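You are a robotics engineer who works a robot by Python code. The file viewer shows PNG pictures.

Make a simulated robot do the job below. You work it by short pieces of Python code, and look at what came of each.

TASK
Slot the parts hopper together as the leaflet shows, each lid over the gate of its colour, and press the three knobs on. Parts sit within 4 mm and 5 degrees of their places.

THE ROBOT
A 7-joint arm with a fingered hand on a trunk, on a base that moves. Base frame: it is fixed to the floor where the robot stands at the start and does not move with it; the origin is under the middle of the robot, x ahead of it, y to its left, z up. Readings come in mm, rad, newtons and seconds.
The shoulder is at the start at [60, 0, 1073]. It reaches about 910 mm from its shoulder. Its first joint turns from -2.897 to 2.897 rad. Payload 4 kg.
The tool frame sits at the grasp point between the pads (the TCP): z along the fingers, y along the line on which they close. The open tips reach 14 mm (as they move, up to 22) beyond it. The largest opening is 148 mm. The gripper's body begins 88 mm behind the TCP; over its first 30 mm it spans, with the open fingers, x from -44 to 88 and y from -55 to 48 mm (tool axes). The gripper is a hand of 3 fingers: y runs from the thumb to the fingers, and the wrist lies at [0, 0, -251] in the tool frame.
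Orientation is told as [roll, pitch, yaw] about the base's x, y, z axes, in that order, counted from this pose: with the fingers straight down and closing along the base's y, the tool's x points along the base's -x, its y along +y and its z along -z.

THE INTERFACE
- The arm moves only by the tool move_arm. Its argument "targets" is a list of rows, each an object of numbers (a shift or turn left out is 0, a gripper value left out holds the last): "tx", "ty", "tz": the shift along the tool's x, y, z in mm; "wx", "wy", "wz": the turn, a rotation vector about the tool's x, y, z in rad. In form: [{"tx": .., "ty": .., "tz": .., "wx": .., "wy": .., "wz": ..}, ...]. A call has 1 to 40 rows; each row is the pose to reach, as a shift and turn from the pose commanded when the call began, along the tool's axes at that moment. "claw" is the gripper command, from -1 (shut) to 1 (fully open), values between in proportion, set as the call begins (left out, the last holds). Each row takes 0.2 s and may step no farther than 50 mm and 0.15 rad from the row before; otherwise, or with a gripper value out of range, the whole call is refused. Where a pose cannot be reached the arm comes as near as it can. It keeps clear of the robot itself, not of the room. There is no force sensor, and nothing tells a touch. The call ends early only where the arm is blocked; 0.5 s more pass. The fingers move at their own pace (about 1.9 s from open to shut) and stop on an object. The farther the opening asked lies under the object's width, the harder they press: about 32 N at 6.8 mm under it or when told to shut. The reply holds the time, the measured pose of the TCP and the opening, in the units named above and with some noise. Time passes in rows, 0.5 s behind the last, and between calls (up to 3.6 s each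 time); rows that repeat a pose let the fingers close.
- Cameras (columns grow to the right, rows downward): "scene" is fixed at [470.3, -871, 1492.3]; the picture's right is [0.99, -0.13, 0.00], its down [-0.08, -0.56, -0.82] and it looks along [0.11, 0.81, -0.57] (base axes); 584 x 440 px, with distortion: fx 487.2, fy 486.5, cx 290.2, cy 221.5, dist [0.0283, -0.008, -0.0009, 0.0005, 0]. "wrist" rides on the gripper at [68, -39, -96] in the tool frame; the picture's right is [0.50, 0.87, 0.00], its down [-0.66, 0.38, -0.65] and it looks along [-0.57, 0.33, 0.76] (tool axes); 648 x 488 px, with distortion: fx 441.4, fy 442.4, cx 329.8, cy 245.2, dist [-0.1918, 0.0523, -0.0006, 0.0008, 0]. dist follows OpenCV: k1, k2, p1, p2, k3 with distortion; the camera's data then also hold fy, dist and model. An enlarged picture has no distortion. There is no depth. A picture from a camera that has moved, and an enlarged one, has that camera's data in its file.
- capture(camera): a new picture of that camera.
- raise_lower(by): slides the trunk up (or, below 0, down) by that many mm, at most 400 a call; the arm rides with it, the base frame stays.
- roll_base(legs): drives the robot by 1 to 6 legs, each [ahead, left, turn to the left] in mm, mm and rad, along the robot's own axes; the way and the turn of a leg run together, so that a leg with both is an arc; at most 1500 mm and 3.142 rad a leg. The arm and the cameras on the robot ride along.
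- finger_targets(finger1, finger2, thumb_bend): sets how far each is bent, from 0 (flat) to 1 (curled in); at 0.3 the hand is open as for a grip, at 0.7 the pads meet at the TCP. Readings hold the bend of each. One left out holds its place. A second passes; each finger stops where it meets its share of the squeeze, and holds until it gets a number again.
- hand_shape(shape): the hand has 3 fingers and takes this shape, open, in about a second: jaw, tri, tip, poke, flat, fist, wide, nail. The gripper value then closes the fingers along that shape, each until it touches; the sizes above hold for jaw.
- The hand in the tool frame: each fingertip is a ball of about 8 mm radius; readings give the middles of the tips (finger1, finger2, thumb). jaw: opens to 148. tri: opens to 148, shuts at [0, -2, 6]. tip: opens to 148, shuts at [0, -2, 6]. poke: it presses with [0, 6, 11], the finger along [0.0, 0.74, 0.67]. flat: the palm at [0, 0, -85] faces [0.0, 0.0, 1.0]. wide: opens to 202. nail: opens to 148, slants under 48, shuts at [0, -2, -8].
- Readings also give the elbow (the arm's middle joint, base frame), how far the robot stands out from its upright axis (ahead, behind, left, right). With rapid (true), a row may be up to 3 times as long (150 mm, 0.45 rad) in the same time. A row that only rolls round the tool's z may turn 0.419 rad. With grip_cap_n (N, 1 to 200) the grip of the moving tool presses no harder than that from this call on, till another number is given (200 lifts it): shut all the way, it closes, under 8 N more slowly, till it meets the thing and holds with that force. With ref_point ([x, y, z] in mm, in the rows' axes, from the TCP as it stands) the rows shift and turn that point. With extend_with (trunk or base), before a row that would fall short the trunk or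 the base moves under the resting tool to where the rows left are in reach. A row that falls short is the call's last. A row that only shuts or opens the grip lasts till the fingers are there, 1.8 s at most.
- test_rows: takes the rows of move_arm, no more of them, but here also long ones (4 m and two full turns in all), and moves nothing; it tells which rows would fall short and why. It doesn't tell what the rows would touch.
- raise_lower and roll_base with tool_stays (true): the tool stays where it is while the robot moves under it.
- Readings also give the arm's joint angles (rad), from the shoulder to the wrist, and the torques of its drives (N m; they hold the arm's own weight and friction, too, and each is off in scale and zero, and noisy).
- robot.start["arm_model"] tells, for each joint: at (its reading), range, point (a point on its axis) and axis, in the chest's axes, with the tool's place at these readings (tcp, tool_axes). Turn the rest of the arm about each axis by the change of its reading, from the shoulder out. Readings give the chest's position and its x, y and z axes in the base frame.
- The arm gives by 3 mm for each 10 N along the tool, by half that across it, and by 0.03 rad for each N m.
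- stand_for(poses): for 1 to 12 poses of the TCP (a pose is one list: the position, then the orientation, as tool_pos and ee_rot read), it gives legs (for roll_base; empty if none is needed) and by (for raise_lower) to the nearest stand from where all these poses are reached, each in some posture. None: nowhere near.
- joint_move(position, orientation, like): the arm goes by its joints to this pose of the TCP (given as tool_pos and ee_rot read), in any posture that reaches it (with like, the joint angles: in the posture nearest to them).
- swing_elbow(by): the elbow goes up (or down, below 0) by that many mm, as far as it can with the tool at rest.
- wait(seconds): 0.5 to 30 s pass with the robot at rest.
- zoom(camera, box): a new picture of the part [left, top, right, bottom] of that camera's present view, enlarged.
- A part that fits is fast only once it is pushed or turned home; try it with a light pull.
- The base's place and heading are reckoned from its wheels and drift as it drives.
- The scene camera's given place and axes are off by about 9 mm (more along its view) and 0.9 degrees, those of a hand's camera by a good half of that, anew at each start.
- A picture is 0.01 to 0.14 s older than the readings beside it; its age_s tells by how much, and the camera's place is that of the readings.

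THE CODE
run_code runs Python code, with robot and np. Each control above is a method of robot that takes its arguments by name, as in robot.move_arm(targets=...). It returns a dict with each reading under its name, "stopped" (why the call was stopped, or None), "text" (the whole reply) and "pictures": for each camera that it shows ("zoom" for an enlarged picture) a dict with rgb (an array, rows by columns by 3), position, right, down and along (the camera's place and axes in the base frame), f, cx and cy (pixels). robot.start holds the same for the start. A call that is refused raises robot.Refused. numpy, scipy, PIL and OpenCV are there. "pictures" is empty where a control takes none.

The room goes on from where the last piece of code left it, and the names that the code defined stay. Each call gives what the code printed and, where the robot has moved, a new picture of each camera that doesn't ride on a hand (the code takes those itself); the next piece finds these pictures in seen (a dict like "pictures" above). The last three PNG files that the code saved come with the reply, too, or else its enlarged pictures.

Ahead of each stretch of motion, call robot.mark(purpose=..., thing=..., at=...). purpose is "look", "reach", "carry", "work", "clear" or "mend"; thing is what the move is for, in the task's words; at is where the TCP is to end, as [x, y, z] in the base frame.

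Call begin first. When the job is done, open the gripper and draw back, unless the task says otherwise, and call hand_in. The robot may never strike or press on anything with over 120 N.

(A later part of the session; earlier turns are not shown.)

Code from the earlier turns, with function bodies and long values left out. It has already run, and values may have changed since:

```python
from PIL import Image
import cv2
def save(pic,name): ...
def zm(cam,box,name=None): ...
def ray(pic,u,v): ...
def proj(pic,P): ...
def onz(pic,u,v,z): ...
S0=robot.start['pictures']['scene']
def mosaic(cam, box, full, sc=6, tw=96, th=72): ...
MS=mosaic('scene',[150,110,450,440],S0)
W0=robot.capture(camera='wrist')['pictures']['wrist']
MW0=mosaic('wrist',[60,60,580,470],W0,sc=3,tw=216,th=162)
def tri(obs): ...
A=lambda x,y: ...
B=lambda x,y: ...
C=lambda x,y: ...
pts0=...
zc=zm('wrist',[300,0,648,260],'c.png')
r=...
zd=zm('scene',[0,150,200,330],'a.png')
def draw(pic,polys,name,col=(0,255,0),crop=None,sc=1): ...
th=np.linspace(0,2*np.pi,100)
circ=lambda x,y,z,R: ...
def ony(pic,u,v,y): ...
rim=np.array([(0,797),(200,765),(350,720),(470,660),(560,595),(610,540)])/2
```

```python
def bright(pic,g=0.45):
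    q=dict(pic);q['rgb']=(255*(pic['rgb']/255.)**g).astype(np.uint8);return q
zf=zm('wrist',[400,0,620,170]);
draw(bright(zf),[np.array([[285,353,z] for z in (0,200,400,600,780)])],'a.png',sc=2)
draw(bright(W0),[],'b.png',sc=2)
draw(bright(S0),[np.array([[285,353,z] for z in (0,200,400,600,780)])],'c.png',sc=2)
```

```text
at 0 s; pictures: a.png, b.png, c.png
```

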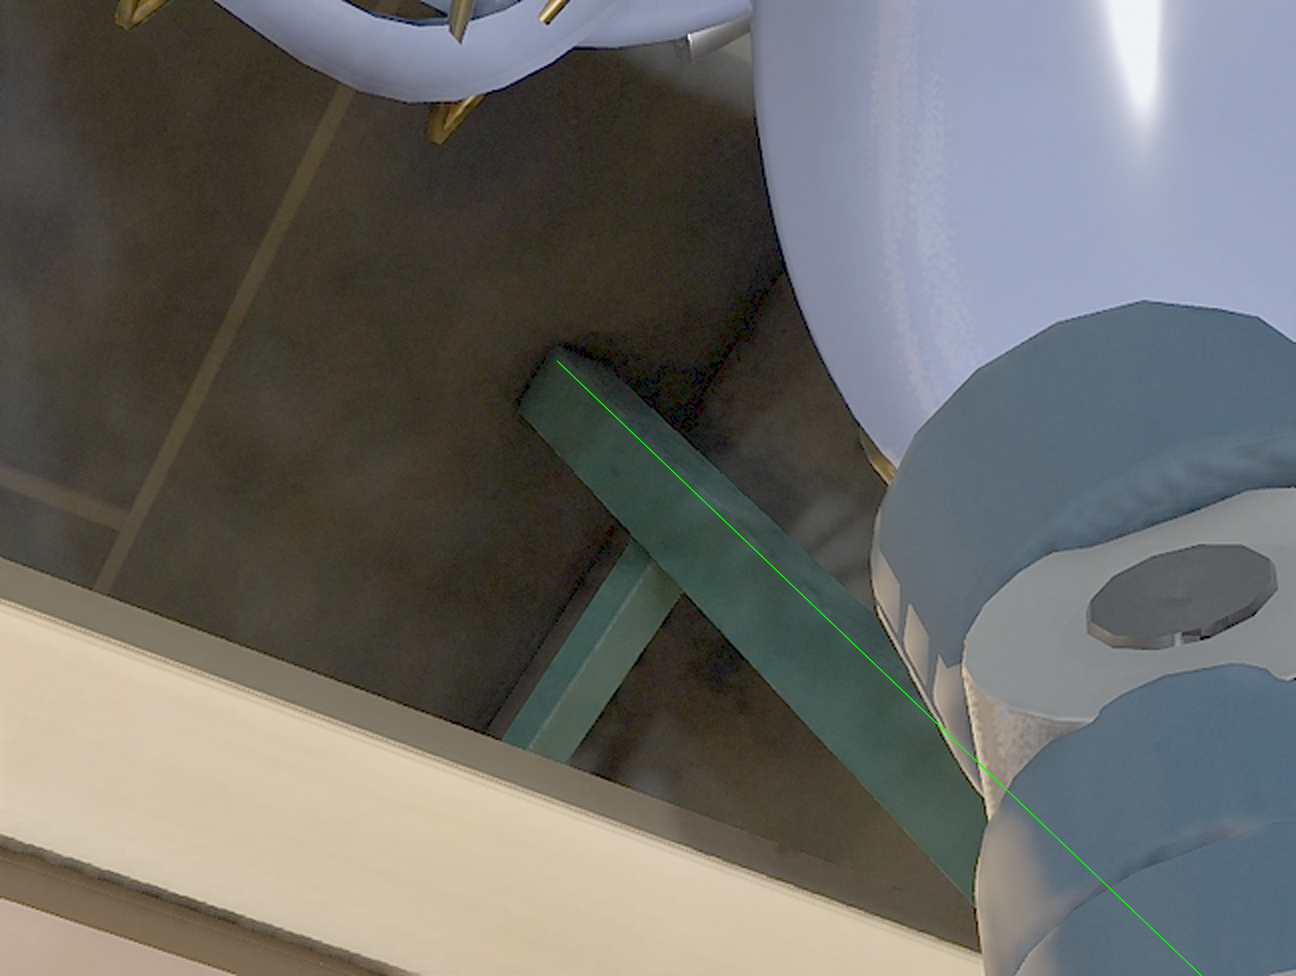

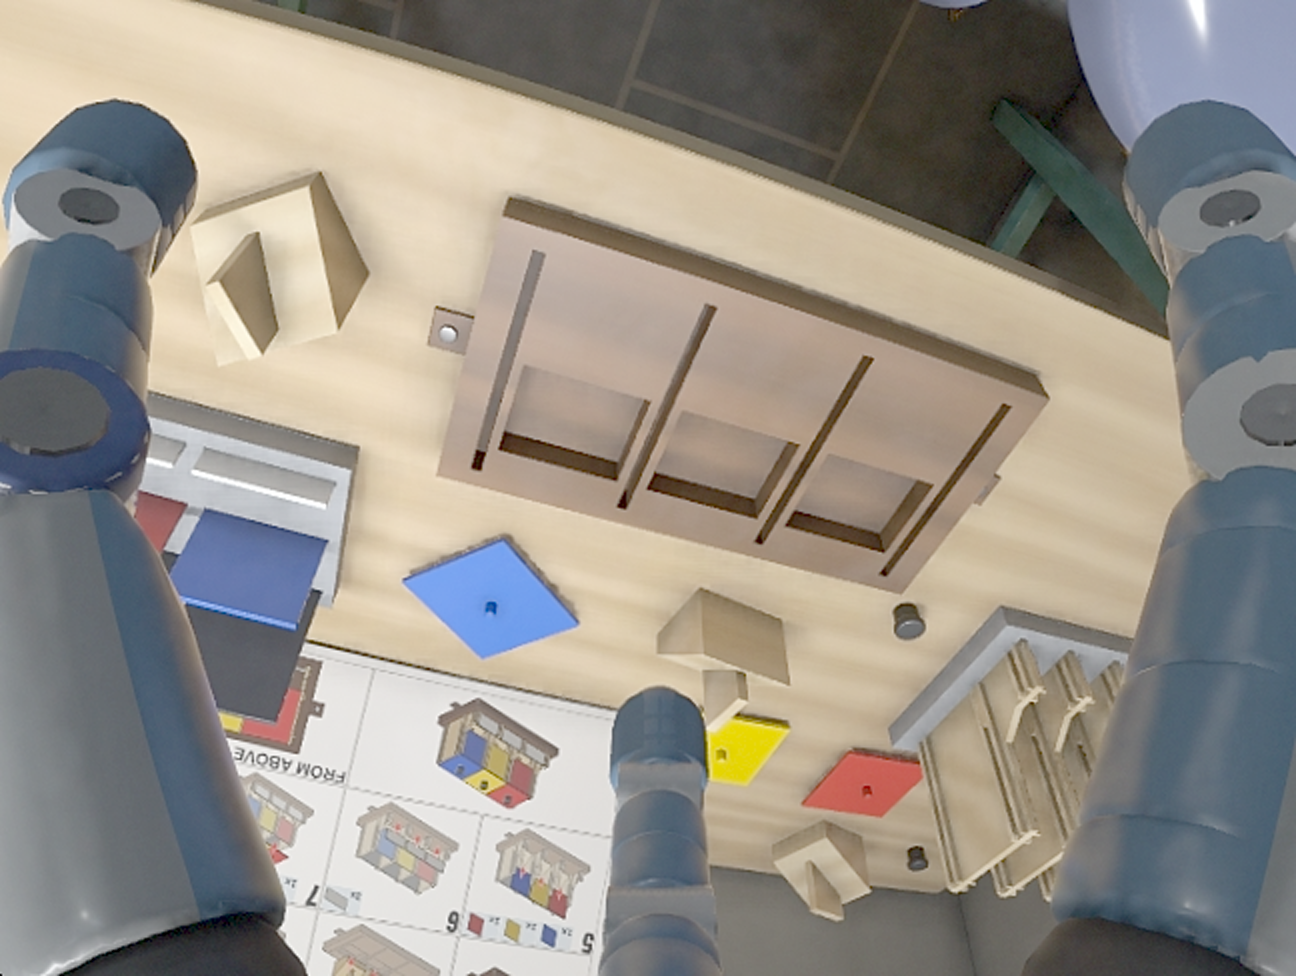

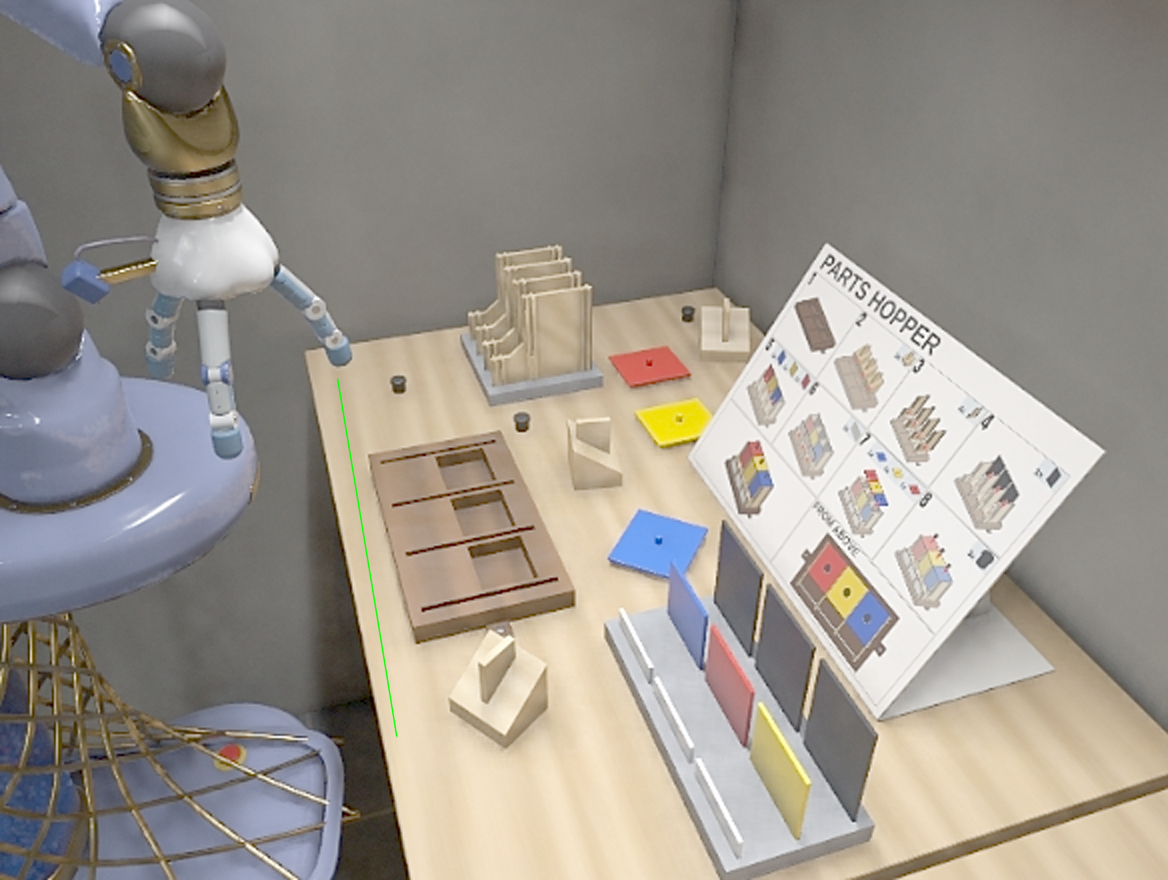

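```python
src_fit=r'''
import numpy as np, cv2
from PIL import Image
from scipy.spatial import ConvexHull
from scipy.optimize import least_squares
from scipy.spatial.transform import Rotation as Rot
from scipy.ndimage import map_coordinates, gaussian_filter1d
def T_(R=np.eye(3),p=(0,0,0)):
    T=np.eye(4);T[:3,:3]=R;T[:3,3]=p;return T
def Rz(a): return Rot.from_rotvec([0,0,a]).as_matrix()
def Tv(x): return T_(Rot.from_rotvec(np.asarray(x[3:6],float)).as_matrix(),x[:3])
def vT(T): return np.r_[T[:3,3],Rot.from_matrix(T[:3,:3]).as_rotvec()]
def Tyaw(x,y,z,a): return T_(Rz(a),(x,y,z))
inv=np.linalg.inv
def ap(T,P): return np.asarray(P,float)@T[:3,:3].T+T[:3,3]
def ortho(R):
    U,_,V=np.linalg.svd(R);return U@V
def camT(pic): return T_(ortho(np.stack([pic['right'],pic['down'],pic['along']],1)),pic['position'])
def posed(pic,T):
    q=dict(pic);q['position']=T[:3,3].copy();q['right'],q['down'],q['along']=T[:3,0].copy(),T[:3,1].copy(),T[:3,2].copy();return q
def pj(pic,Tc,P):
    d=(np.asarray(P,float)-Tc[:3,3])@Tc[:3,:3]
    z=np.maximum(d[...,2],1.0)
    return np.stack([pic['f']*d[...,0]/z+pic['cx'],pic.get('fy',pic['f'])*d[...,1]/z+pic['cy']],-1)
def boxv(x0,x1,y0,y1,z0,z1):
    return np.array([[x,y,z] for x in (x0,x1) for y in (y0,y1) for z in (z0,z1)],float)
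_BE=np.array([(0,1),(2,3),(4,5),(6,7),(0,2),(1,3),(4,6),(5,7),(0,4),(1,5),(2,6),(3,7)])
def boxe(*a): return boxv(*a)[_BE]
def loop(P):
    P=np.asarray(P,float);return np.stack([P,np.roll(P,-1,0)],1)
def rect(x0,x1,y0,y1,z): return loop([[x0,y0,z],[x1,y0,z],[x1,y1,z],[x0,y1,z]])
def prismv(xz,y0,y1): return np.array([[x,y,z] for y in (y0,y1) for x,z in xz],float)
def prisme(xz,y0,y1):
    V=prismv(xz,y0,y1);n=len(xz);return np.concatenate([loop(V[:n]),loop(V[n:]),np.stack([V[:n],V[n:]],1)])
def planes(V):
    e=ConvexHull(V).equations;_,i=np.unique(np.round(e,4),axis=0,return_index=True);return e[i]
def visible(c,P,occ,sh=0.12):
    vis=np.ones(len(P),bool);D=P-c
    for E in occ:
        a=E[:,:3]@c+E[:,3]+sh;b=D@E[:,:3].T
        with np.errstate(divide='ignore',invalid='ignore'): t=-a/b
        t0=np.where(b<0,t,0).max(1);t1=np.where(b>0,t,1).min(1)
        par=((abs(b)<1e-12)&(a>0)).any(1)
        vis&=~((np.maximum(t0,0)<np.minimum(t1,1))&~par)
    return vis
def samples(pic,Tc,S,occ,step=8,margin=5):
    q=pj(pic,Tc,S);L=np.linalg.norm(q[:,1]-q[:,0],axis=1);I=[];Tt=[]
    for i,l in enumerate(L):
        if l<2*margin+1 or l>3e4: continue
        n=int((l-2*margin)/step)+1;t=np.linspace(margin/l,1-margin/l,n) if n>1 else np.array([.5]);I+=[i]*n;Tt+=list(t)
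    I=np.array(I,int);Tt=np.array(Tt)
    if len(I)==0: return I,np.zeros((0,3)),np.zeros((0,2)),np.zeros((0,2))
    P=S[I,0]+Tt[:,None]*(S[I,1]-S[I,0]);uv=pj(pic,Tc,P);h,w=pic['rgb'].shape[:2]
    ok=(uv[:,0]>4)&(uv[:,0]<w-5)&(uv[:,1]>4)&(uv[:,1]<h-5)&((P-Tc[:3,3])@Tc[:3,2]>20)
    I,P,uv=I[ok],P[ok],uv[ok]
    ok=visible(Tc[:3,3],P,occ)
    if pic.get('mask') is not None: ok&=~pic['mask'][uv[:,1].astype(int),uv[:,0].astype(int)]
    I,P,uv=I[ok],P[ok],uv[ok]
    tg=(q[I,1]-q[I,0])/L[I,None]
    return I,P,uv,tg
def search(pic,uv,tg,rng,thr=2.0):
    if 'fl' not in pic: pic['fl']=[(255*(pic['rgb'][...,c]/255.)**pic.get('gam',0.8)).astype(np.float32) for c in range(3)]
    nr=np.stack([-tg[:,1],tg[:,0]],1);s=np.arange(-rng-2,rng+2.01,0.5);tt=np.arange(-3,3.1,1.5)
    X=uv[:,None,None,:]+s[None,:,None,None]*nr[:,None,None,:]+tt[None,None,:,None]*tg[:,None,None,:]
    g=0
    for c in pic['fl']:
        pr=map_coordinates(c,[X[...,1],X[...,0]],order=1,mode='nearest').mean(2)
        g=g+(2*gaussian_filter1d(pr,1.4,axis=1,order=1,mode='nearest'))**2
    g=np.sqrt(g/3)
    pk=np.zeros_like(g,bool);pk[:,1:-1]=(g[:,1:-1]>g[:,:-2])&(g[:,1:-1]>=g[:,2:])&(g[:,1:-1]>thr)
    pk&=(abs(s)<=rng)[None]
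    sc=np.where(pk,np.sqrt(g)*np.exp(-0.5*(s/(0.7*rng))**2),0);k=sc.argmax(1);r=np.arange(len(k));ok=sc[r,k]>0
    k=np.clip(k,1,len(s)-2);a,b,c=g[r,k-1],g[r,k],g[r,k+1]
    d=s[k]+0.5*np.clip(0.5*(a-c)/np.minimum(a-2*b+c,-1e-6),-1,1)
    return ok,uv+d[:,None]*nr,b
def fit(par,free,scene,views,rngs=(10,6,4,2.5),prior=None,step=8,verbose=True,thr=2.0,extra=None):
    """par: dict of arrays/floats. scene(par,k,occ)->(Tc,segs,occ) for view k"""
    par={k:(np.array(v,float)) for k,v in par.items()}
    idx=[]
    for f in free:
        if isinstance(f,str): idx+=[(f,i) for i in range(par[f].size)]
        else: idx+=[(f[0],i) for i in f[1]]
    def put(x):
        p={k:v.copy() for k,v in par.items()}
        for (k,i),v in zip(idx,x): p[k].reshape(-1)[i]=v
        return p
    x=np.array([par[k].reshape(-1)[i] for k,i in idx])
    for rng in rngs:
        p=put(x);obs=[]
        for k,pic in enumerate(views):
            Tc,S,occ=scene(p,k,True)
            I,P,uv,tg=samples(pic,Tc,S,occ,step)
            if len(I):
                ok,m,g=search(pic,uv,tg,rng,thr);obs.append((I[ok],m[ok],np.minimum(1,g[ok]/8)**.5*pic.get('w',1),len(I)))
            else: obs.append((I,uv,np.zeros(0),0))
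        fs=max(0.5,rng/5)
        def res(x,split=False):
            p=put(x);out=[]
            for k,(pic,(I,m,w,_)) in enumerate(zip(views,obs)):
                if len(I)==0: out.append(np.zeros(0));continue
                Tc,S,_=scene(p,k,False);q=pj(pic,Tc,S)[I];t=q[:,1]-q[:,0];t/=np.linalg.norm(t,axis=1)[:,None];d=m-q[:,0]
                e=d[:,0]*t[:,1]-d[:,1]*t[:,0]
                out.append(e if split else w*np.sign(e)*fs*np.sqrt(np.log1p((e/fs)**2)))
            if split: return out
            if prior:
                for k,(m0,sd) in prior.items(): out.append(((p[k]-m0)/sd).reshape(-1))
            if extra: out.append(extra(p))
            return np.concatenate(out)
        sol=least_squares(res,x,x_scale='jac',max_nfev=25,diff_step=None);x=sol.x
    p=put(x);E=res(x,True)
    try: sd=np.sqrt(np.diag(np.linalg.pinv(sol.jac.T@sol.jac,rcond=1e-15)))
    except Exception: sd=x*0
    p['_sd']={}
    for (k,i),s in zip(idx,sd): p['_sd'].setdefault(k,[]).append(s)
    p['_obs']=[(o[0],o[1],e) for o,e in zip(obs,E)]
    if verbose: print('fit:',['%d/%d in, med %.2f'%((abs(e)<1).sum(),o[3],np.median(abs(e)) if len(e) else 0) for e,o in zip(E,obs)])
    return p
def clean(p): return {k:v for k,v in p.items() if k[0]!='_'}
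def overlay(pic,Tc,S,occ,sc=1,col=(0,255,0),im=None,step=5,crop=None):
    if im is None:
        im=(255*(pic['rgb']/255.)**pic.get('gam',0.8)).astype(np.uint8)
        if sc!=1: im=cv2.resize(im,None,fx=sc,fy=sc,interpolation=cv2.INTER_CUBIC)
    I,P,uv,tg=samples(pic,Tc,S,occ,step/sc,1)
    for u in (uv+.5)*sc-.5: cv2.circle(im,(int(u[0]*16+.5),int(u[1]*16+.5)),10,col,-1,cv2.LINE_AA,4)
    if crop: im=im[int(crop[1]*sc):int(crop[3]*sc),int(crop[0]*sc):int(crop[2]*sc)]
    return im
def show(im,name='a.png'): Image.fromarray(im).save(name)
def hcat(ims):
    h=max(i.shape[0] for i in ims);return np.concatenate([np.pad(i,((0,h-i.shape[0]),(0,4),(0,0))) for i in ims],1)
'''
open('fitlib.py','w').write(src_fit);exec(src_fit)
# hopper frame H: origin top centre of base plate, u back, v left
THB0=Tyaw(451.4,-43.5,826.5,np.radians(11.0))   # H -> base frame
for k in ['b_fl','b_bl','b_br','b_fr','b_fr_bot','s0_fl','s0_br','s1_fl','s3_fl','s3_br','p0_fl','p0_bl','p2_fl','p2_br']:
    a,b=pts0[k];P,e=tri([(MS,a),(MW0,b)]);print(k,ap(inv(THB0),P))
def base_segs(d):
    Lu,Lv,Hh,s0,s1,sw,pit,p0,p1,pw,pd=d
    S=[rect(-Lu/2,Lu/2,-Lv/2,Lv/2,0)]
    S.append(np.array([[[x,y,0],[x,y,-Hh]] for x in (-Lu/2,Lu/2) for y in (-Lv/2,Lv/2)]))
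    for i in range(4): y=(1.5-i)*pit;S.append(rect(s0,s1,y-sw/2,y+sw/2,0))
    for i in range(3): y=(1-i)*pit;S.append(rect(p0,p1,y-pw/2,y+pw/2,0));S.append(rect(p0,p1,y-pw/2,y+pw/2,-pd))
    return np.concatenate(S)
def base_occ(d):
    Lu,Lv,Hh,s0,s1,sw,pit,p0,p1,pw,pd=d
    V=[boxv(-Lu/2,Lu/2,-Lv/2,Lv/2,-Hh,-pd),boxv(-Lu/2,p0,-Lv/2,Lv/2,-Hh,0),boxv(p1,Lu/2,-Lv/2,Lv/2,-Hh,0)]
    ys=[-Lv/2,-pit-pw/2,-pit+pw/2,-pw/2,pw/2,pit-pw/2,pit+pw/2,Lv/2]
    for i in range(0,8,2): V.append(boxv(-Lu/2,Lu/2,ys[i],ys[i+1],-Hh,0))
    return V
# initial camera poses by points
def base_pts(d):
    Lu,Lv,Hh,s0,s1,sw,pit,p0,p1,pw,pd=d
    o={'b_fl':(-Lu/2,Lv/2,0),'b_bl':(Lu/2,Lv/2,0),'b_br':(Lu/2,-Lv/2,0),'b_fr':(-Lu/2,-Lv/2,0),'b_fr_bot':(-Lu/2,-Lv/2,-Hh)}
    for i in range(4): o['s%d_fl'%i]=(s0,(1.5-i)*pit+sw/2,0);o['s%d_br'%i]=(s1,(1.5-i)*pit-sw/2,0)
    for i in range(3):
        y=(1-i)*pit;o['p%d_fl'%i]=(p0,y+pw/2,0);o['p%d_bl'%i]=(p1,y+pw/2,0)
    return o
d0=np.array([160,291,23,-68.5,68.5,6.5,83,-7,51,67,18.])
bp=base_pts(d0);ks=list(bp);PP=np.array([bp[k] for k in ks])
cams=[]
for j,pic in enumerate((MS,MW0)):
    Tc=inv(THB0)@camT(pic);uv=np.array([pts0[k][j] for k in ks],float)
    s=least_squares(lambda x:np.r_[(pj(pic,Tc@Tv(x),PP)-uv).ravel(),x[:3]/10,x[3:]/.02],np.zeros(6));print(s.x[:3],s.x[3:]*57.3,abs(s.fun).max());cams.append(Tc@Tv(s.x))
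def sc0(p,k,o): return cams[k]@Tv(p['c%d'%k]),base_segs(p['d']),[planes(v) for v in base_occ(p['d'])] if o else None
p=fit(dict(d=d0,c0=np.zeros(6),c1=np.zeros(6)),[('d',[0,1,2,3,4,5,7,8,9,10]),'c0','c1'],sc0,[MS,MW0],rngs=(8,5,3,2))
np.set_printoptions(precision=2);print(p['d'],p['c0'],p['c1'])
show(overlay(MS,*sc0(p,0,1),crop=(180,600,850,1300)),'a.png');show(overlay(MW0,*sc0(p,1,1),crop=(440,80,1440,740)),'b.png')
```

```text
b_fl [-79.5 144.5   2.5]
b_bl [ 80.5 146.5  -0.1]
b_br [  79.3 -146.    -1.2]
b_fr [ -80.2 -145.4   -0.7]
b_fr_bot [ -80.3 -145.2  -22.9]
s0_fl [-68.4 127.4   2.7]
s0_br [ 68.8 121.7   1.4]
s1_fl [-68.8  44.7   1.6]
s3_fl [ -69.4 -122.1    0.2]
s3_br [  68.3 -129.    -0.2]
p0_fl [ -6.9 115.6   2.4]
p0_bl [ 51.3 115.8   0.9]
p2_fl [ -7.1 -50.    0.1]
p2_br [  49.5 -117.6    0.2]
[  0.2 -10.    3.6] [-0.6 -0.1 -0.2] 1.6721567989543473
[ 2.2 -2.2  0. ] [-0.5 -0.2 -0.4] 2.436599696236499
<string>:111: RuntimeWarning: invalid value encountered in sqrt
fit: ['127/128 in, med 0.06', '111/111 in, med 0.05']
[ 1.58e+02  2.90e+02 -8.90e+10 -6.79e+01  6.80e+01  6.18e+00  8.30e+01 -6.71e+00  5.02e+01  6.65e+01  1.73e+01] [ 1.13  6.76 11.63  0.01 -0.    0.  ] [-4.45  0.69  3.67  0.    0.01  0.  ]
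at 0 s; pictures: a.png, b.png
```

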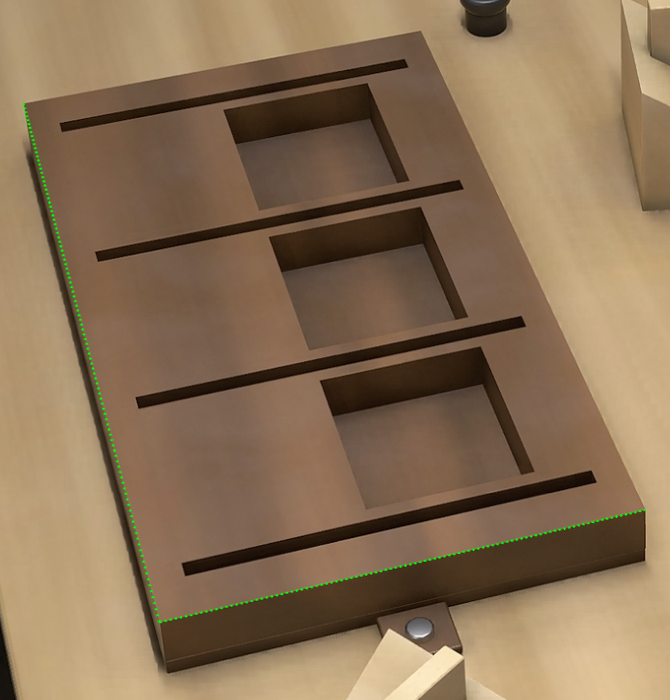

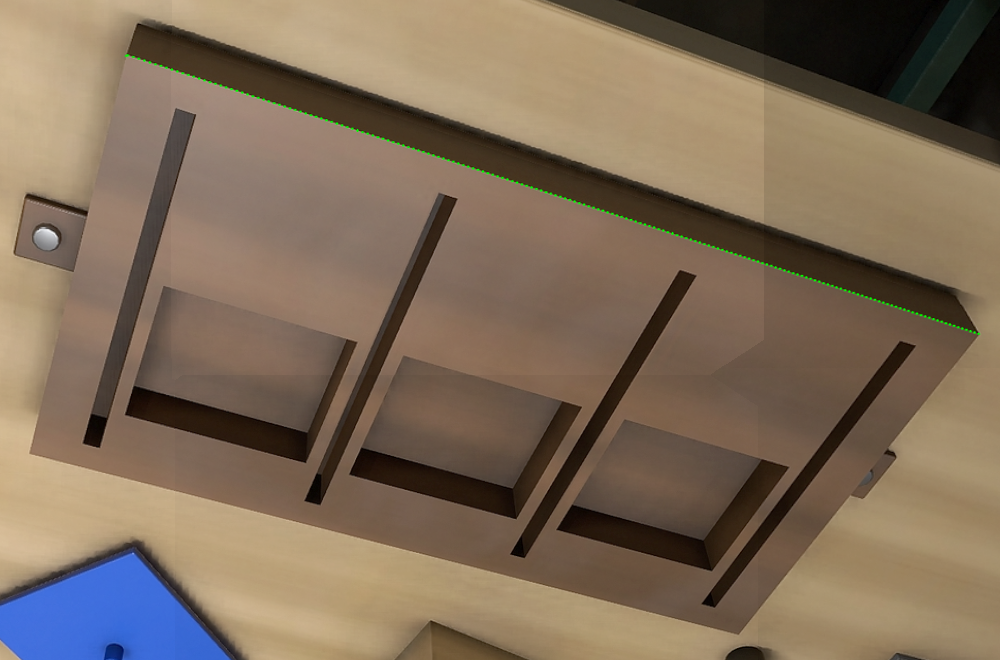

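```python
src_fit=src_fit.replace("            if prior:\n","            out.append((x-x_init)/30.)\n            if prior:\n").replace("    for rng in rngs:\n        p=put(x);obs=[]","    x_init=x.copy()\n    for rng in rngs:\n        p=put(x);obs=[]")
open('fitlib.py','w').write(src_fit);exec(src_fit)
p=fit(dict(d=d0,c0=np.zeros(6),c1=np.zeros(6)),[('d',[0,1,3,4,5,7,8,9,10]),'c0','c1'],sc0,[MS,MW0],rngs=(8,5,3,2))
print(p['d'],p['c0'],p['c1']);print(np.array(p['_sd']['d']))
dB=p['d'].copy()
TS=cams[0]@Tv(p['c0']);TW0=cams[1]@Tv(p['c1'])
show(overlay(MS,*sc0(p,0,1),crop=(180,600,850,1300)),'a.png')
for T,pic in ((TS,MS),(TW0,MW0)):
    X=camT(pic)@inv(T);print(X[:3,3],Rot.from_matrix(X[:3,:3]).as_rotvec(degrees=True))
MSh=posed(MS,TS);MW0h=posed(MW0,TW0)
for k,(a,b) in pts0.items():
    if k[0] in 'bsp' and k[:2] not in('bl','ba'): continue
    P,e=tri([(MSh,a),(MW0h,b)]);print(k,P,e)
```

```text
fit: ['928/929 in, med 0.07', '964/969 in, med 0.06']
[158.18 289.53  23.   -67.88  67.98   6.18  83.    -6.71  50.17  66.54  17.29] [ 1.24  6.69 11.61  0.01 -0.    0.  ] [-4.51  0.77  3.69  0.    0.01  0.  ]
[0.13 0.08 0.14 0.19 0.03 0.05 0.06 0.06 0.06]
[452.3  -53.54 837.17] [ 0.32 -0.1  10.76]
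[448.9  -45.81 828.34] [-0.24  0.29 10.51]
bl_a [129.64 -95.9  -16.66] [0.91 0.91]
bl_b [189.68 -31.88 -15.2 ] [0.37 0.37]
bl_c [247.89 -85.31 -14.56] [0.11 0.11]
bl_pin [187.94 -91.48  -5.94] [0.25 0.25]
r_pin [314.83 254.51  -6.76] [0.7 0.7]
r_a [264.19 275.83  -1.74] [1.74 1.74]
r_b [359.32 295.84 -14.99] [0.16 0.16]
r_c [360.27 216.43 -15.62] [0.28 0.28]
r_d [272.2  215.07 -16.71] [0.76 0.76]
y_pin [299.29 114.94  -6.24] [0.6 0.6]
y_a [254.62 153.34 -15.05] [0.68 0.68]
y_b [343.42 156.73 -15.05] [0.12 0.12]
k1 [113.29 173.4   -7.02] [0.98 0.98]
k2 [423.97 373.4   -6.97] [1.48 1.48]
rA_1 [ -63.52 -267.66   40.71] [6.5 6.5]
rA_2 [ -27.91 -285.69   -4.54] [0.31 0.31]
rA_hl [ -17.85 -201.28   32.52] [0.16 0.16]
rA_hr [  17.92 -255.34   32.37] [0.11 0.11]
rA_lo [ -64.38 -232.2    -5.51] [0.22 0.22]
rA_f1 [ -39.48 -250.2    49.55] [0.1 0.1]
rA_f2 [ -35.53 -255.62   49.35] [0.21 0.21]
rA_f3 [  -3.87 -234.5    49.15] [0.03 0.03]
rA_f4 [  -7.62 -229.11   49.15] [0.06 0.06]
rackP_c [  92.96 -191.06   -3.03] [0.11 0.11]
lip0_a [ 104.55 -198.13   16.48] [0.09 0.09]
lip0_b [ 107.83 -274.11   16.83] [0. 0.]
gb [ 153.14 -198.27   63.9 ] [0.25 0.25]
back0 [ 200.87 -198.32   97.22] [0.13 0.13]
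rackW [ 87.49 234.99  -5.85] [0.15 0.15]
rackW2 [241.62 235.51  -5.71] [0.32 0.32]
w0_topf [140.43 255.57 115.33] [0.83 0.83]
w0_topb [231.5  251.6  114.87] [0.44 0.44]
at 0 s; pictures: a.png
```

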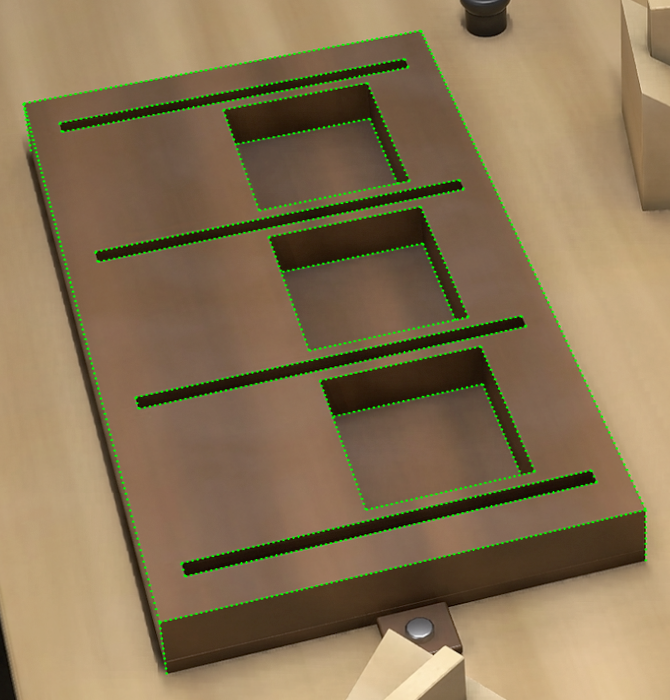

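```python
def ramp_model(r,occ=False):
    L,W,h0,h1,f0,f1,ft,fh=r
    xz=[(-L/2,0),(L/2,0),(L/2,h1),(-L/2,h0)];zs=lambda x:h0+(h1-h0)*(x+L/2)/L
    fz=[(f0,zs(f0)),(f1,zs(f1)),(f1,fh),(f0,fh)]
    if occ: return [prismv(xz,-W/2,W/2),prismv(fz,-ft/2,ft/2)]
    S=prisme(xz,-W/2,W/2)
    S=S[~(abs(S[:,:,2]).max(1)<1e-9)]
    return np.concatenate([S,prisme(fz,-ft/2,ft/2)])
def ramp_bottom(r): return rect(-r[0]/2,r[0]/2,-r[1]/2,r[1]/2,0)
for n,uv,z in [('B_f1',A(628,602),49.3),('B_f2',A(730,597),49.3),('C_f1',A(1078,237),49.3),('C_f2',A(1082,275),49.3),('B_b1',A(624,810),-23),('B_b2',A(768,798),-23),('C_b1',A(1001,424),-23),('C_b2',A(1143,428),-23),('A_b1',B(517,1034),-23),('A_b2',B(644,913),-23),('A_b3',B(350,924),-23)]:
    print(n,onz(MSh,*uv,z))
r0=np.array([55,65,17.5,55.5,-19,19,6.7,72.3])
def scR(p,k,o):
    Tc=(TS,TW0)[k];S=[];O=[]
    for n in 'ABC':
        T=Tyaw(p[n][0],p[n][1],p['zt'],p[n][2]);S.append(ap(T,np.concatenate([ramp_model(p['r']),ramp_bottom(p['r'])])))
        if o: O+=[planes(ap(T,v)) for v in ramp_model(p['r'],True)]
    return Tc,np.concatenate(S),O
pr=dict(r=r0,zt=-23,A=[-22.5,-243,np.radians(34)],B=[171,68,np.radians(167)],C=[441.5,272,np.radians(67)])
show(hcat([overlay(MS,*scR(pr,0,1),crop=(420,1200,780,1600)),overlay(MS,*scR(pr,0,1),crop=(760,560,1000,840)),overlay(MS,*scR(pr,0,1),crop=(1160,200,1400,460))]),'a.png')
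```

```text
B_f1 [149.03  65.18  49.3 ]
B_f2 [186.53  56.28  49.3 ]
C_f1 [439.5  286.86  49.3 ]
C_f2 [424.99 252.02  49.3 ]
B_b1 [136.75  33.29 -23.  ]
B_b2 [191.32  23.03 -23.  ]
C_b1 [391.76 254.05 -23.  ]
C_b2 [452.28 230.09 -23.  ]
A_b1 [ -28.36 -285.08  -23.  ]
A_b2 [  17.85 -255.46  -23.  ]
A_b3 [ -64.77 -232.27  -23.  ]
at 0 s; pictures: a.png
```

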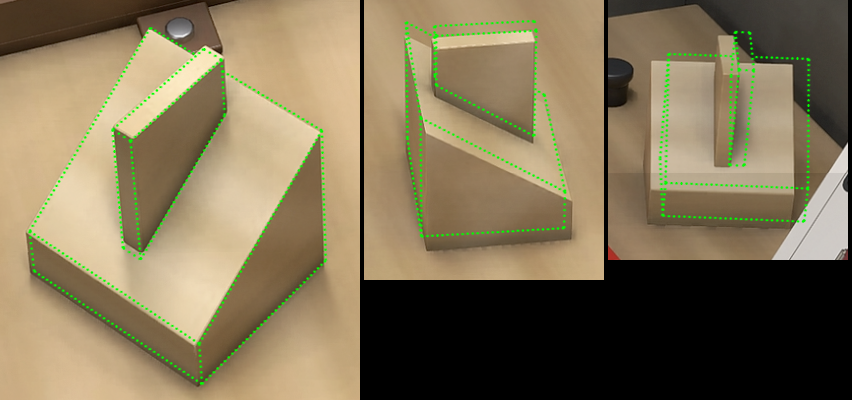

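```python
pr.update(A=[-23.3,-243.7,np.radians(33.5)],B=[169,60.3,np.radians(168)],C=[432.2,268.5,np.radians(68)])
pr=fit(pr,['r','zt','A','B','C'],scR,[MS,MW0],rngs=(8,5,3,2))
print(clean(pr),[np.degrees(pr[n][2]) for n in 'ABC'])
show(hcat([overlay(MS,*scR(pr,0,1),crop=(420,1200,780,1600)),overlay(MS,*scR(pr,0,1),crop=(760,560,1000,840)),overlay(MS,*scR(pr,0,1),crop=(1160,200,1400,460)),overlay(MW0,*scR(pr,1,1),crop=(30,30,380,380))]),'a.png')
zw=zm('scene',[226,118,306,200]); zw2=zm('wrist',[440,300,560,470])
show(cv2.resize(zw['rgb'],None,fx=2.5,fy=2.5,interpolation=cv2.INTER_CUBIC),'b.png');show(cv2.resize(zw2['rgb'],None,fx=2.5,fy=2.5,interpolation=cv2.INTER_CUBIC),'c.png')
```

```text
fit: ['558/590 in, med 0.22', '511/523 in, med 0.15']
{'r': array([ 55.86,  65.28,  18.05,  55.6 , -17.23,  20.9 ,   7.38,  72.68]), 'zt': array(-23.04), 'A': array([ -23.39, -243.56,    0.59]), 'B': array([169.39,  59.88,   2.95]), 'C': array([431.64, 268.06,   1.19])} [np.float64(33.69090001648173), np.float64(169.16251477641768), np.float64(67.99951207318666)]
at 0 s; pictures: a.png, b.png, c.png
```

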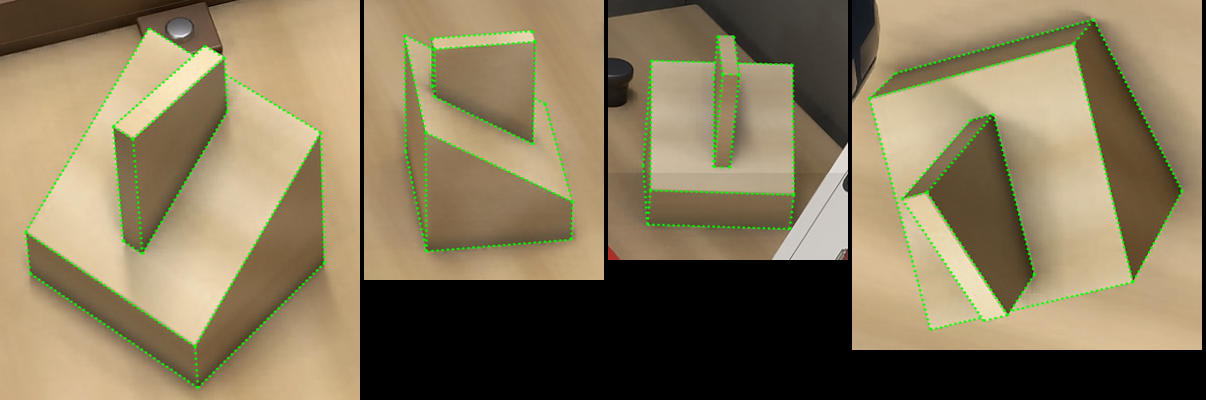

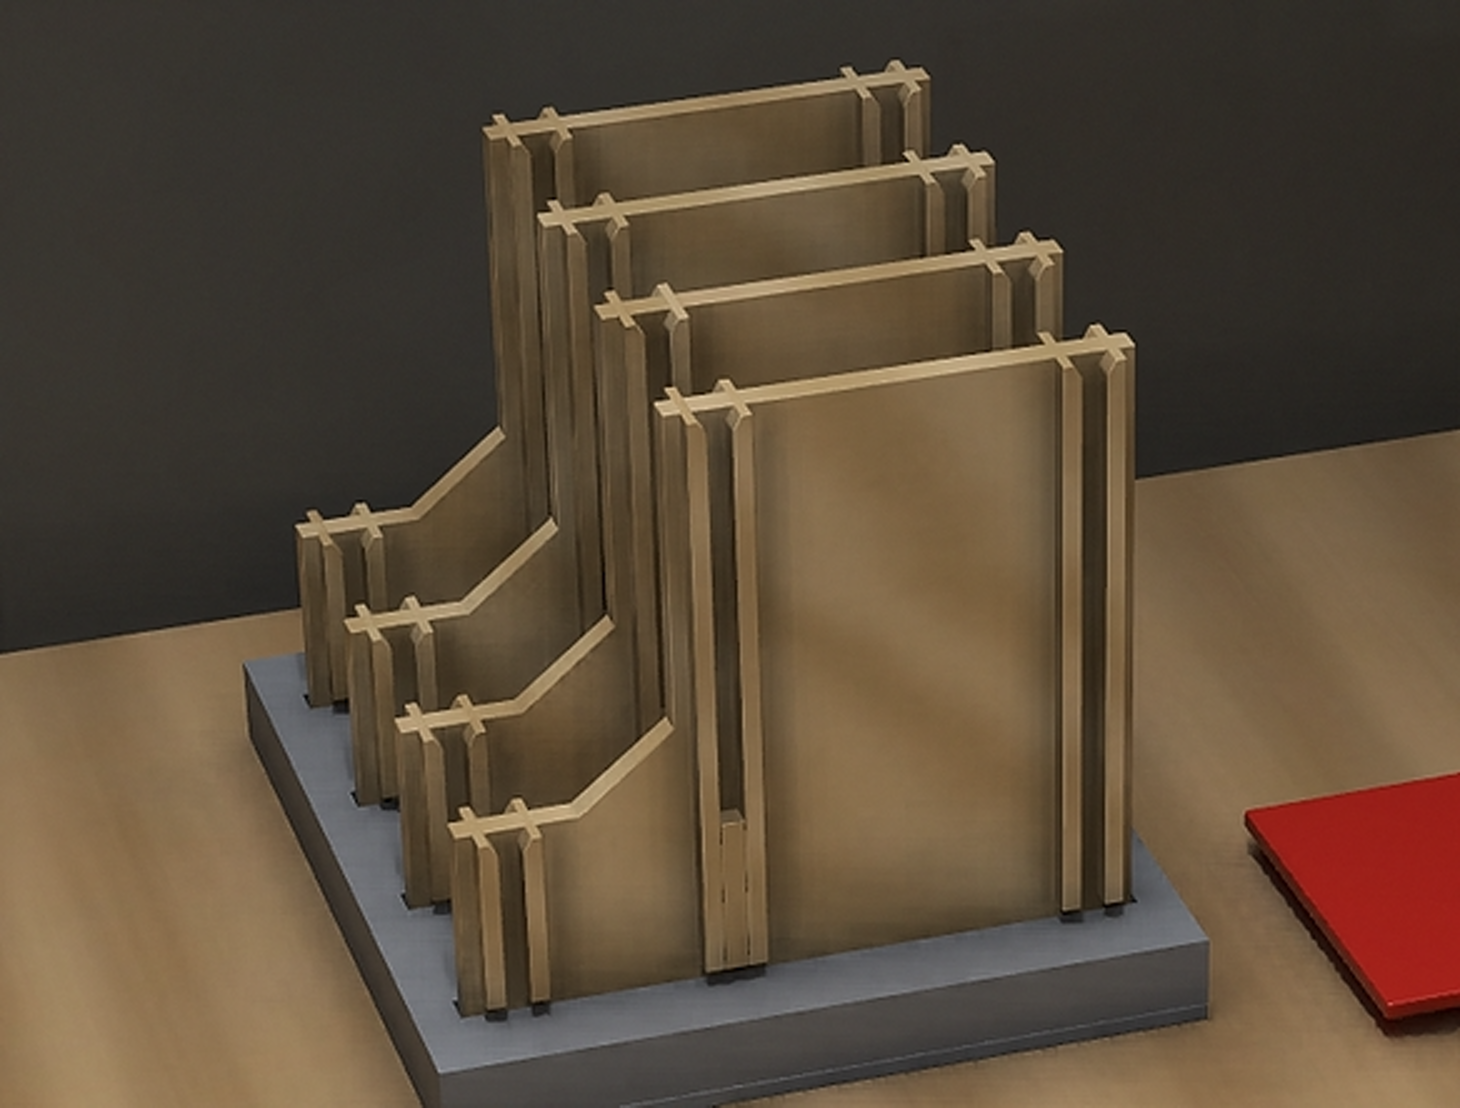

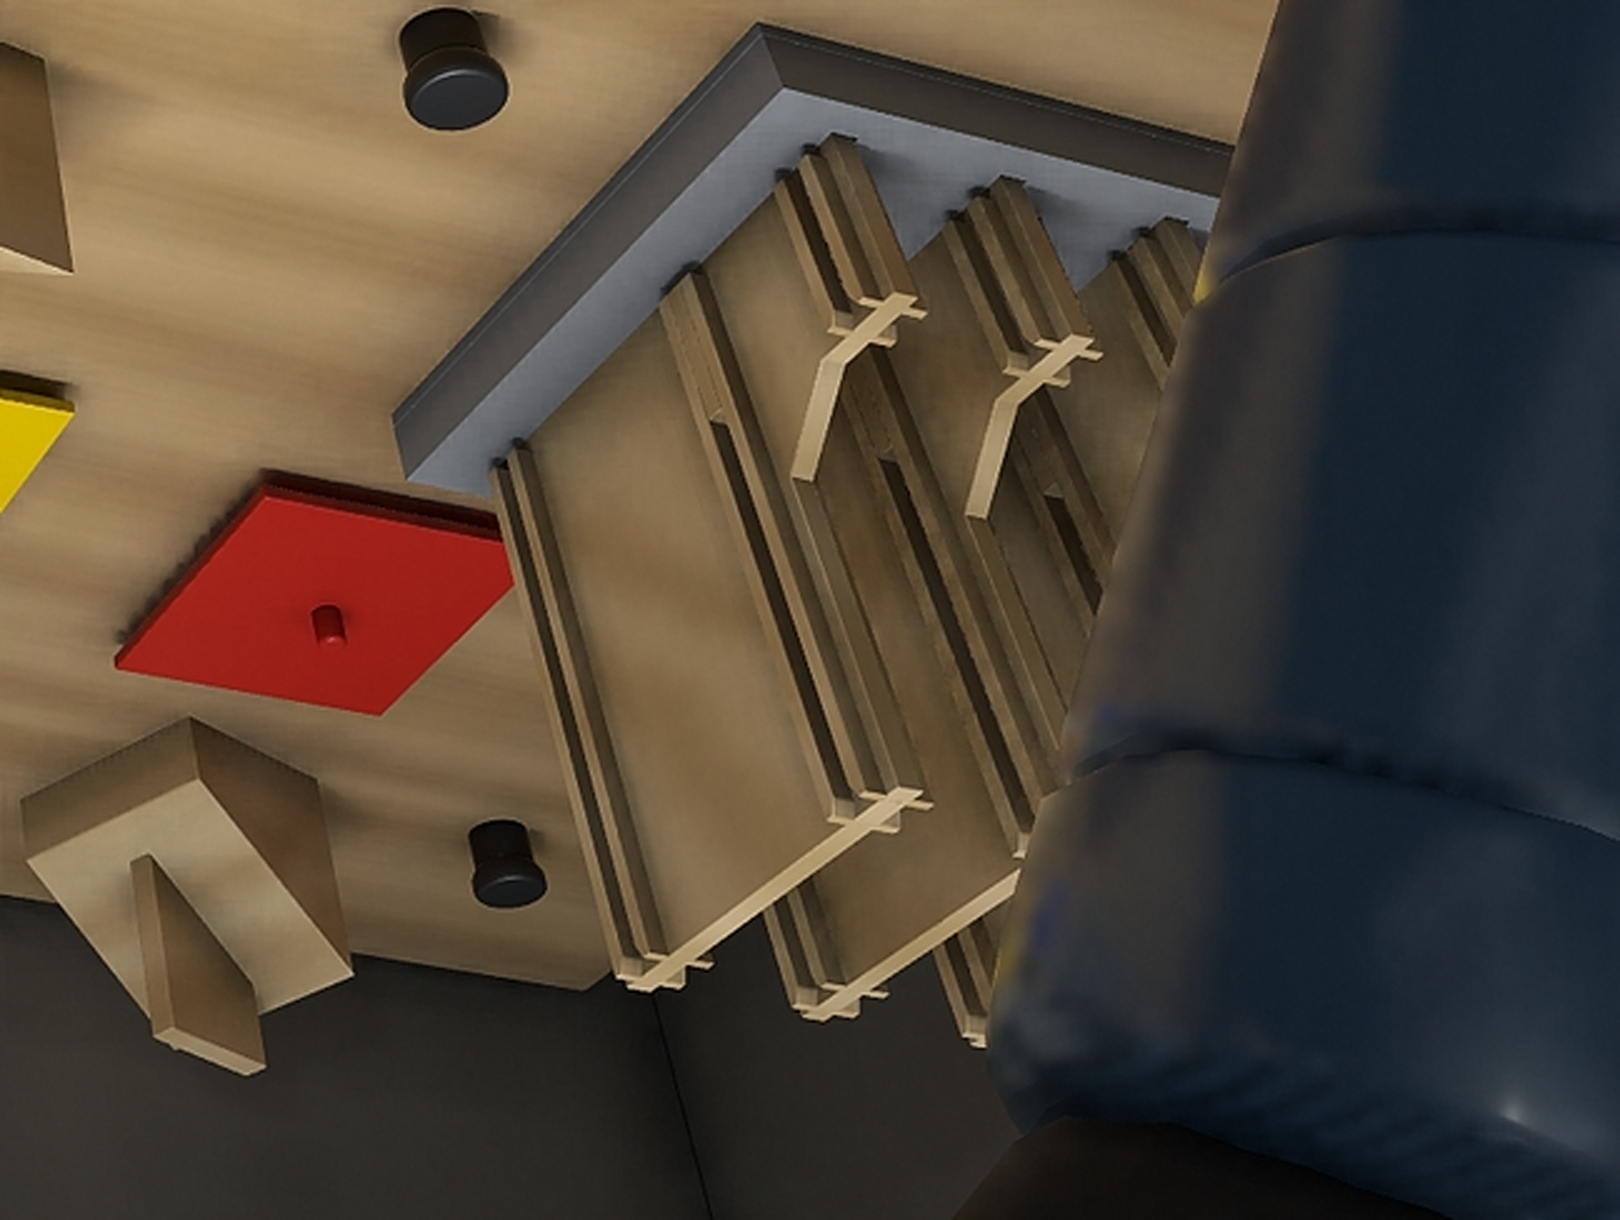

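```python
src_mot=r'''
FL=np.diag([-1.,1,-1])
def Rtool(psi): return Rz(psi)@FL
def Tread(r): return T_(Rot.from_euler('xyz',r['ee_rot']).as_matrix()@FL,r['tool_pos'])
def yawof(T): R=T[:3,:3]@FL;return np.arctan2(R[1,0],R[0,0])
def rpy(T): return Rot.from_matrix(T[:3,:3]@FL).as_euler('xyz',degrees=True)
def claw_of(w): return float(np.clip(w/74.-1,-1,1))
def rows_of(Ts,T0):
    out=[];prev=np.zeros(3)
    for T in Ts:
        D=inv(T0)@T;w=Rot.from_matrix(D[:3,:3]).as_rotvec();a=np.linalg.norm(w)
        if a>1e-6:
            w2=w*(1-2*np.pi/a)
            if np.linalg.norm(w2-prev)<np.linalg.norm(w-prev): w=w2
        prev=w
        out.append(dict(tx=float(D[0,3]),ty=float(D[1,3]),tz=float(D[2,3]),wx=float(w[0]),wy=float(w[1]),wz=float(w[2])))
    return out
def path(T0,T1,via=(),turn=None,rot=(0,1),vmax=42,wmax=0.135,acc=14,v0=8,v1=6,blend=45):
    """smooth rows from T0 to T1 through via points (corners rounded); the turn (about base z, signed) is spread over the share rot of the way"""
    P=[T0[:3,3]]+[np.array(v,float) for v in via]+[T1[:3,3]]
    pts=[P[0]]
    for i in range(1,len(P)-1):
        a,b,c=P[i-1],P[i],P[i+1];la,lc=np.linalg.norm(a-b),np.linalg.norm(c-b)
        ra=min(blend,la*(0.5 if i>1 else 0.8));rc=min(blend,lc*(0.5 if i<len(P)-2 else 0.8))
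        s,e=b+(a-b)/la*ra,b+(c-b)/lc*rc
        for t in np.linspace(0,1,15): pts.append((1-t)**2*s+2*t*(1-t)*b+t*t*e)
    pts.append(P[-1]);pts=np.array(pts)
    L=np.r_[0,np.cumsum(np.linalg.norm(np.diff(pts,axis=0),axis=1)+1e-9)]
    if turn is None: turn=(yawof(T1)-yawof(T0)+np.pi)%(2*np.pi)-np.pi
    rest=Rot.from_matrix((Rz(turn)@T0[:3,:3]).T@T1[:3,:3]).as_rotvec()
    n=600;s=np.linspace(0,1,n);X=np.stack([np.interp(s*L[-1],L,pts[:,k]) for k in range(3)],1)
    f=np.clip((s-rot[0])/(rot[1]-rot[0]),0,1);f=0.6*f+0.4*f*f*(3-2*f)
    ang=abs(turn)+np.linalg.norm(rest)
    ds=np.maximum(np.linalg.norm(np.diff(X,axis=0),axis=1),np.diff(f)*ang*vmax/wmax)+1e-9
    Sx=np.r_[0,np.cumsum(ds)];Sm=(Sx[1:]+Sx[:-1])/2
    v=np.minimum(vmax,np.minimum(np.sqrt(v0**2+2*acc*Sm),np.sqrt(v1**2+2*acc*(Sx[-1]-Sm))))
    tt=np.r_[0,np.cumsum(ds/v)];N=max(1,int(np.ceil(tt[-1])));out=[]
    for t in np.linspace(0,tt[-1],N+1)[1:]:
        ff=np.interp(t,tt,f)
        out.append(T_(Rz(turn*ff)@T0[:3,:3]@Rot.from_rotvec(rest*ff).as_matrix(),[np.interp(t,tt,X[:,k]) for k in range(3)]))
    return out
def line(T0,T1,step):
    n=max(1,int(np.ceil(np.linalg.norm(T1[:3,3]-T0[:3,3])/step)));w=Rot.from_matrix(T0[:3,:3].T@T1[:3,:3]).as_rotvec()
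    return [T_(T0[:3,:3]@Rot.from_rotvec(w*t).as_matrix(),T0[:3,3]+(T1[:3,3]-T0[:3,3])*t) for t in np.linspace(0,1,n+1)[1:]]
def up(T,dz,dx=0,dy=0): T=T.copy();T[:3,3]+=(dx,dy,dz);return T
def report(r):
    Tm=Tread(r);D=Tm[:3,3]-G['cmd'][:3,3];w=Rot.from_matrix(Tm[:3,:3]@G['cmd'][:3,:3].T).as_rotvec(degrees=True)
    print('t %.1f stop %s | tcp'%(r['clock'],r['stopped']),np.array(r['tool_pos']),'meas-cmd',D,w,'| grip',r['grip_width'],'chest z',r['chest position'][2],'| q',np.array(r['joint angles']),'tq',np.array(r['joint torques']))
def run(Ts,**kw):
    assert len(Ts)<=40,len(Ts)
    r=robot.move_arm(targets=rows_of(Ts,G['cmd']),**kw);G['cmd']=Ts[-1].copy();G['r']=r;G['log'].append((G['cmd'].copy(),{k:v for k,v in r.items() if k!='pictures'}))
    report(r)
    if r['stopped']: print(r['text'])
    return r
def test(Ts):
    print(len(Ts),'rows:',robot.test_rows(targets=rows_of(Ts,G['cmd']))['text'][:600])
def mark(purpose,thing,T): robot.mark(purpose=purpose,thing=thing,at=[float(round(v,1)) for v in (T[:3,3] if np.ndim(T)==2 else T)])
'''
open('motlib.py','w').write(src_mot);exec(src_mot)
G=dict(cmd=T_(Rtool(0),[295.3,-181.2,1097.6]),log=[],r=robot.start)
Tnom=inv(Tread(robot.start))@camT(W0);print(Tnom)
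Tnom=T_(ortho(np.array([[0.5,0.866,0],[-0.6545,0.3779,-0.6548],[-0.567,0.3274,0.7558]]).T),[68,-39,-96]);print(Tnom)
yaw=np.radians(10.6)
for T,pic in ((TS,MS),(TW0,MW0)): print(pic['position']-Rz(yaw)@T[:3,3])
THB=Tyaw(*(W0['position']-Rz(yaw)@TW0[:3,3]),yaw)
ZT=-23.04;rr=pr['r'].copy()
RAMP={n:Tyaw(pr[n][0],pr[n][1],ZT,pr[n][2]) for n in 'ABC'}
def ramp_grasp(Tr,flip=False,x=0.0,depth=7.5):
    return Tr@T_(Rtool(np.pi if flip else 0),[x,0,rr[7]-depth+6])@T_(p=[0,3.9,0])
Tg=THB@ramp_grasp(RAMP['A']);print(Tg[:3,3],rpy(Tg))
Tp=up(Tg,55);Ts=path(G['cmd'],Tp,via=[Tp[:3,3]+[0,0,50]]);test(Ts+line(Tp,Tg,20))
```

```text
[[  0.5   -0.65  -0.57  69.14]
 [  0.87   0.38   0.33 -39.23]
 [  0.    -0.65   0.76 -96.43]
 [  0.     0.     0.     1.  ]]
[[  0.5   -0.65  -0.57  68.  ]
 [  0.87   0.38   0.33 -39.  ]
 [ -0.    -0.65   0.76 -96.  ]
 [  0.     0.     0.     1.  ]]
[453.74 -57.25 832.52]
[450.32 -43.75 830.2 ]
[ 469.41 -284.66  878.35] [ 0.    0.   44.29]
12 rows: every row is in reach
fingertips at the last pose, as now bent (base frame): [[390.0, -305.0, 872.0], [492.0, -206.0, 872.0], [527.0, -343.0, 872.0]]
at 0 s; pictures: scene
```

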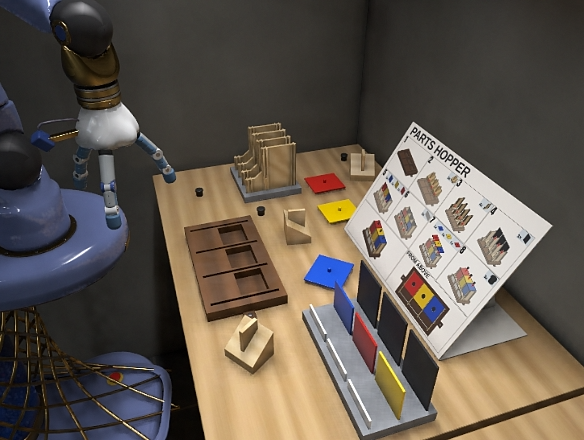

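```python
mark('reach','ramp',Tg)
r=run(Ts,claw=claw_of(34))
print(r['text'])
def wlook(n=2,boxes=None):
    full=robot.capture(camera='wrist')['pictures']['wrist']
    if boxes is None: boxes=[[648*i//n,488*j//n,648*(i+1)//n,488*(j+1)//n] for j in range(n) for i in range(n)]
    return dict(full=full,tiles=[zm('wrist',b) for b in boxes],Tr=camT(full),cmd=G['cmd'].copy(),r={k:v for k,v in G['r'].items() if k!='pictures'})
L1=wlook()
show(cv2.resize(L1['full']['rgb'],None,fx=1.5,fy=1.5),'a.png')
def szoom(PH,w=98,h=74):
    u,v=proj(posed(S0,TS),PH);x0=int(np.clip(u-w/2,0,584-w));y0=int(np.clip(v-h/2,0,440-h));return zm('scene',[x0,y0,x0+w,y0+h])
zs1=szoom(ap(inv(THB),Tp[:3,3])+[0,0,0]);save(zs1,'b.png')
```

```text
t 2.3 stop None | tcp [ 470.2 -285.7  931.9] meas-cmd [ 0.79 -1.04 -1.45] [ 0.04  0.12 -0.  ] | grip 34.7 chest z 1073.5 | q [ 0.61  0.57  0.01  1.6  -0.    0.97 -2.95] tq [  0.42 -16.24  -0.19  -5.68   0.04  -0.1    0.08]
clock: 2.3
tool_pos: [470.2, -285.7, 931.9]
ee_rot: [0.002, 0.001, 0.773]
grip_width: 34.7
shape: jaw
bend: [0.64, 0.64, 0.59]
fingertips: [[18.0, 10.2, 4.7], [-17.3, 9.9, 4.5], [0.2, -26.5, 4.8]]
joint angles: [0.613, 0.571, 0.005, 1.604, -0.002, 0.97, -2.951]
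joint torques: [0.42, -16.24, -0.19, -5.68, 0.04, -0.1, 0.08]
elbow: [233.7, -123.9, 1334.5]
joints allow a turn about the tool's z of: [6.283, -0.698]
trunk travel left (down, up): [-508.0, 82.0]
robot x, y, heading: [-3.5, -1.5, 0.001]
stands out: [526.0, 285.0, 322.0, 391.0]
chest position: [0.2, 0.3, 1073.5]
chest axes: [[1.0, 0.0, -0.0001], [0.0, 1.0, 0.0], [0.0001, 0.0, 1.0]]
at 2 s; pictures: scene, a.png, b.png
```

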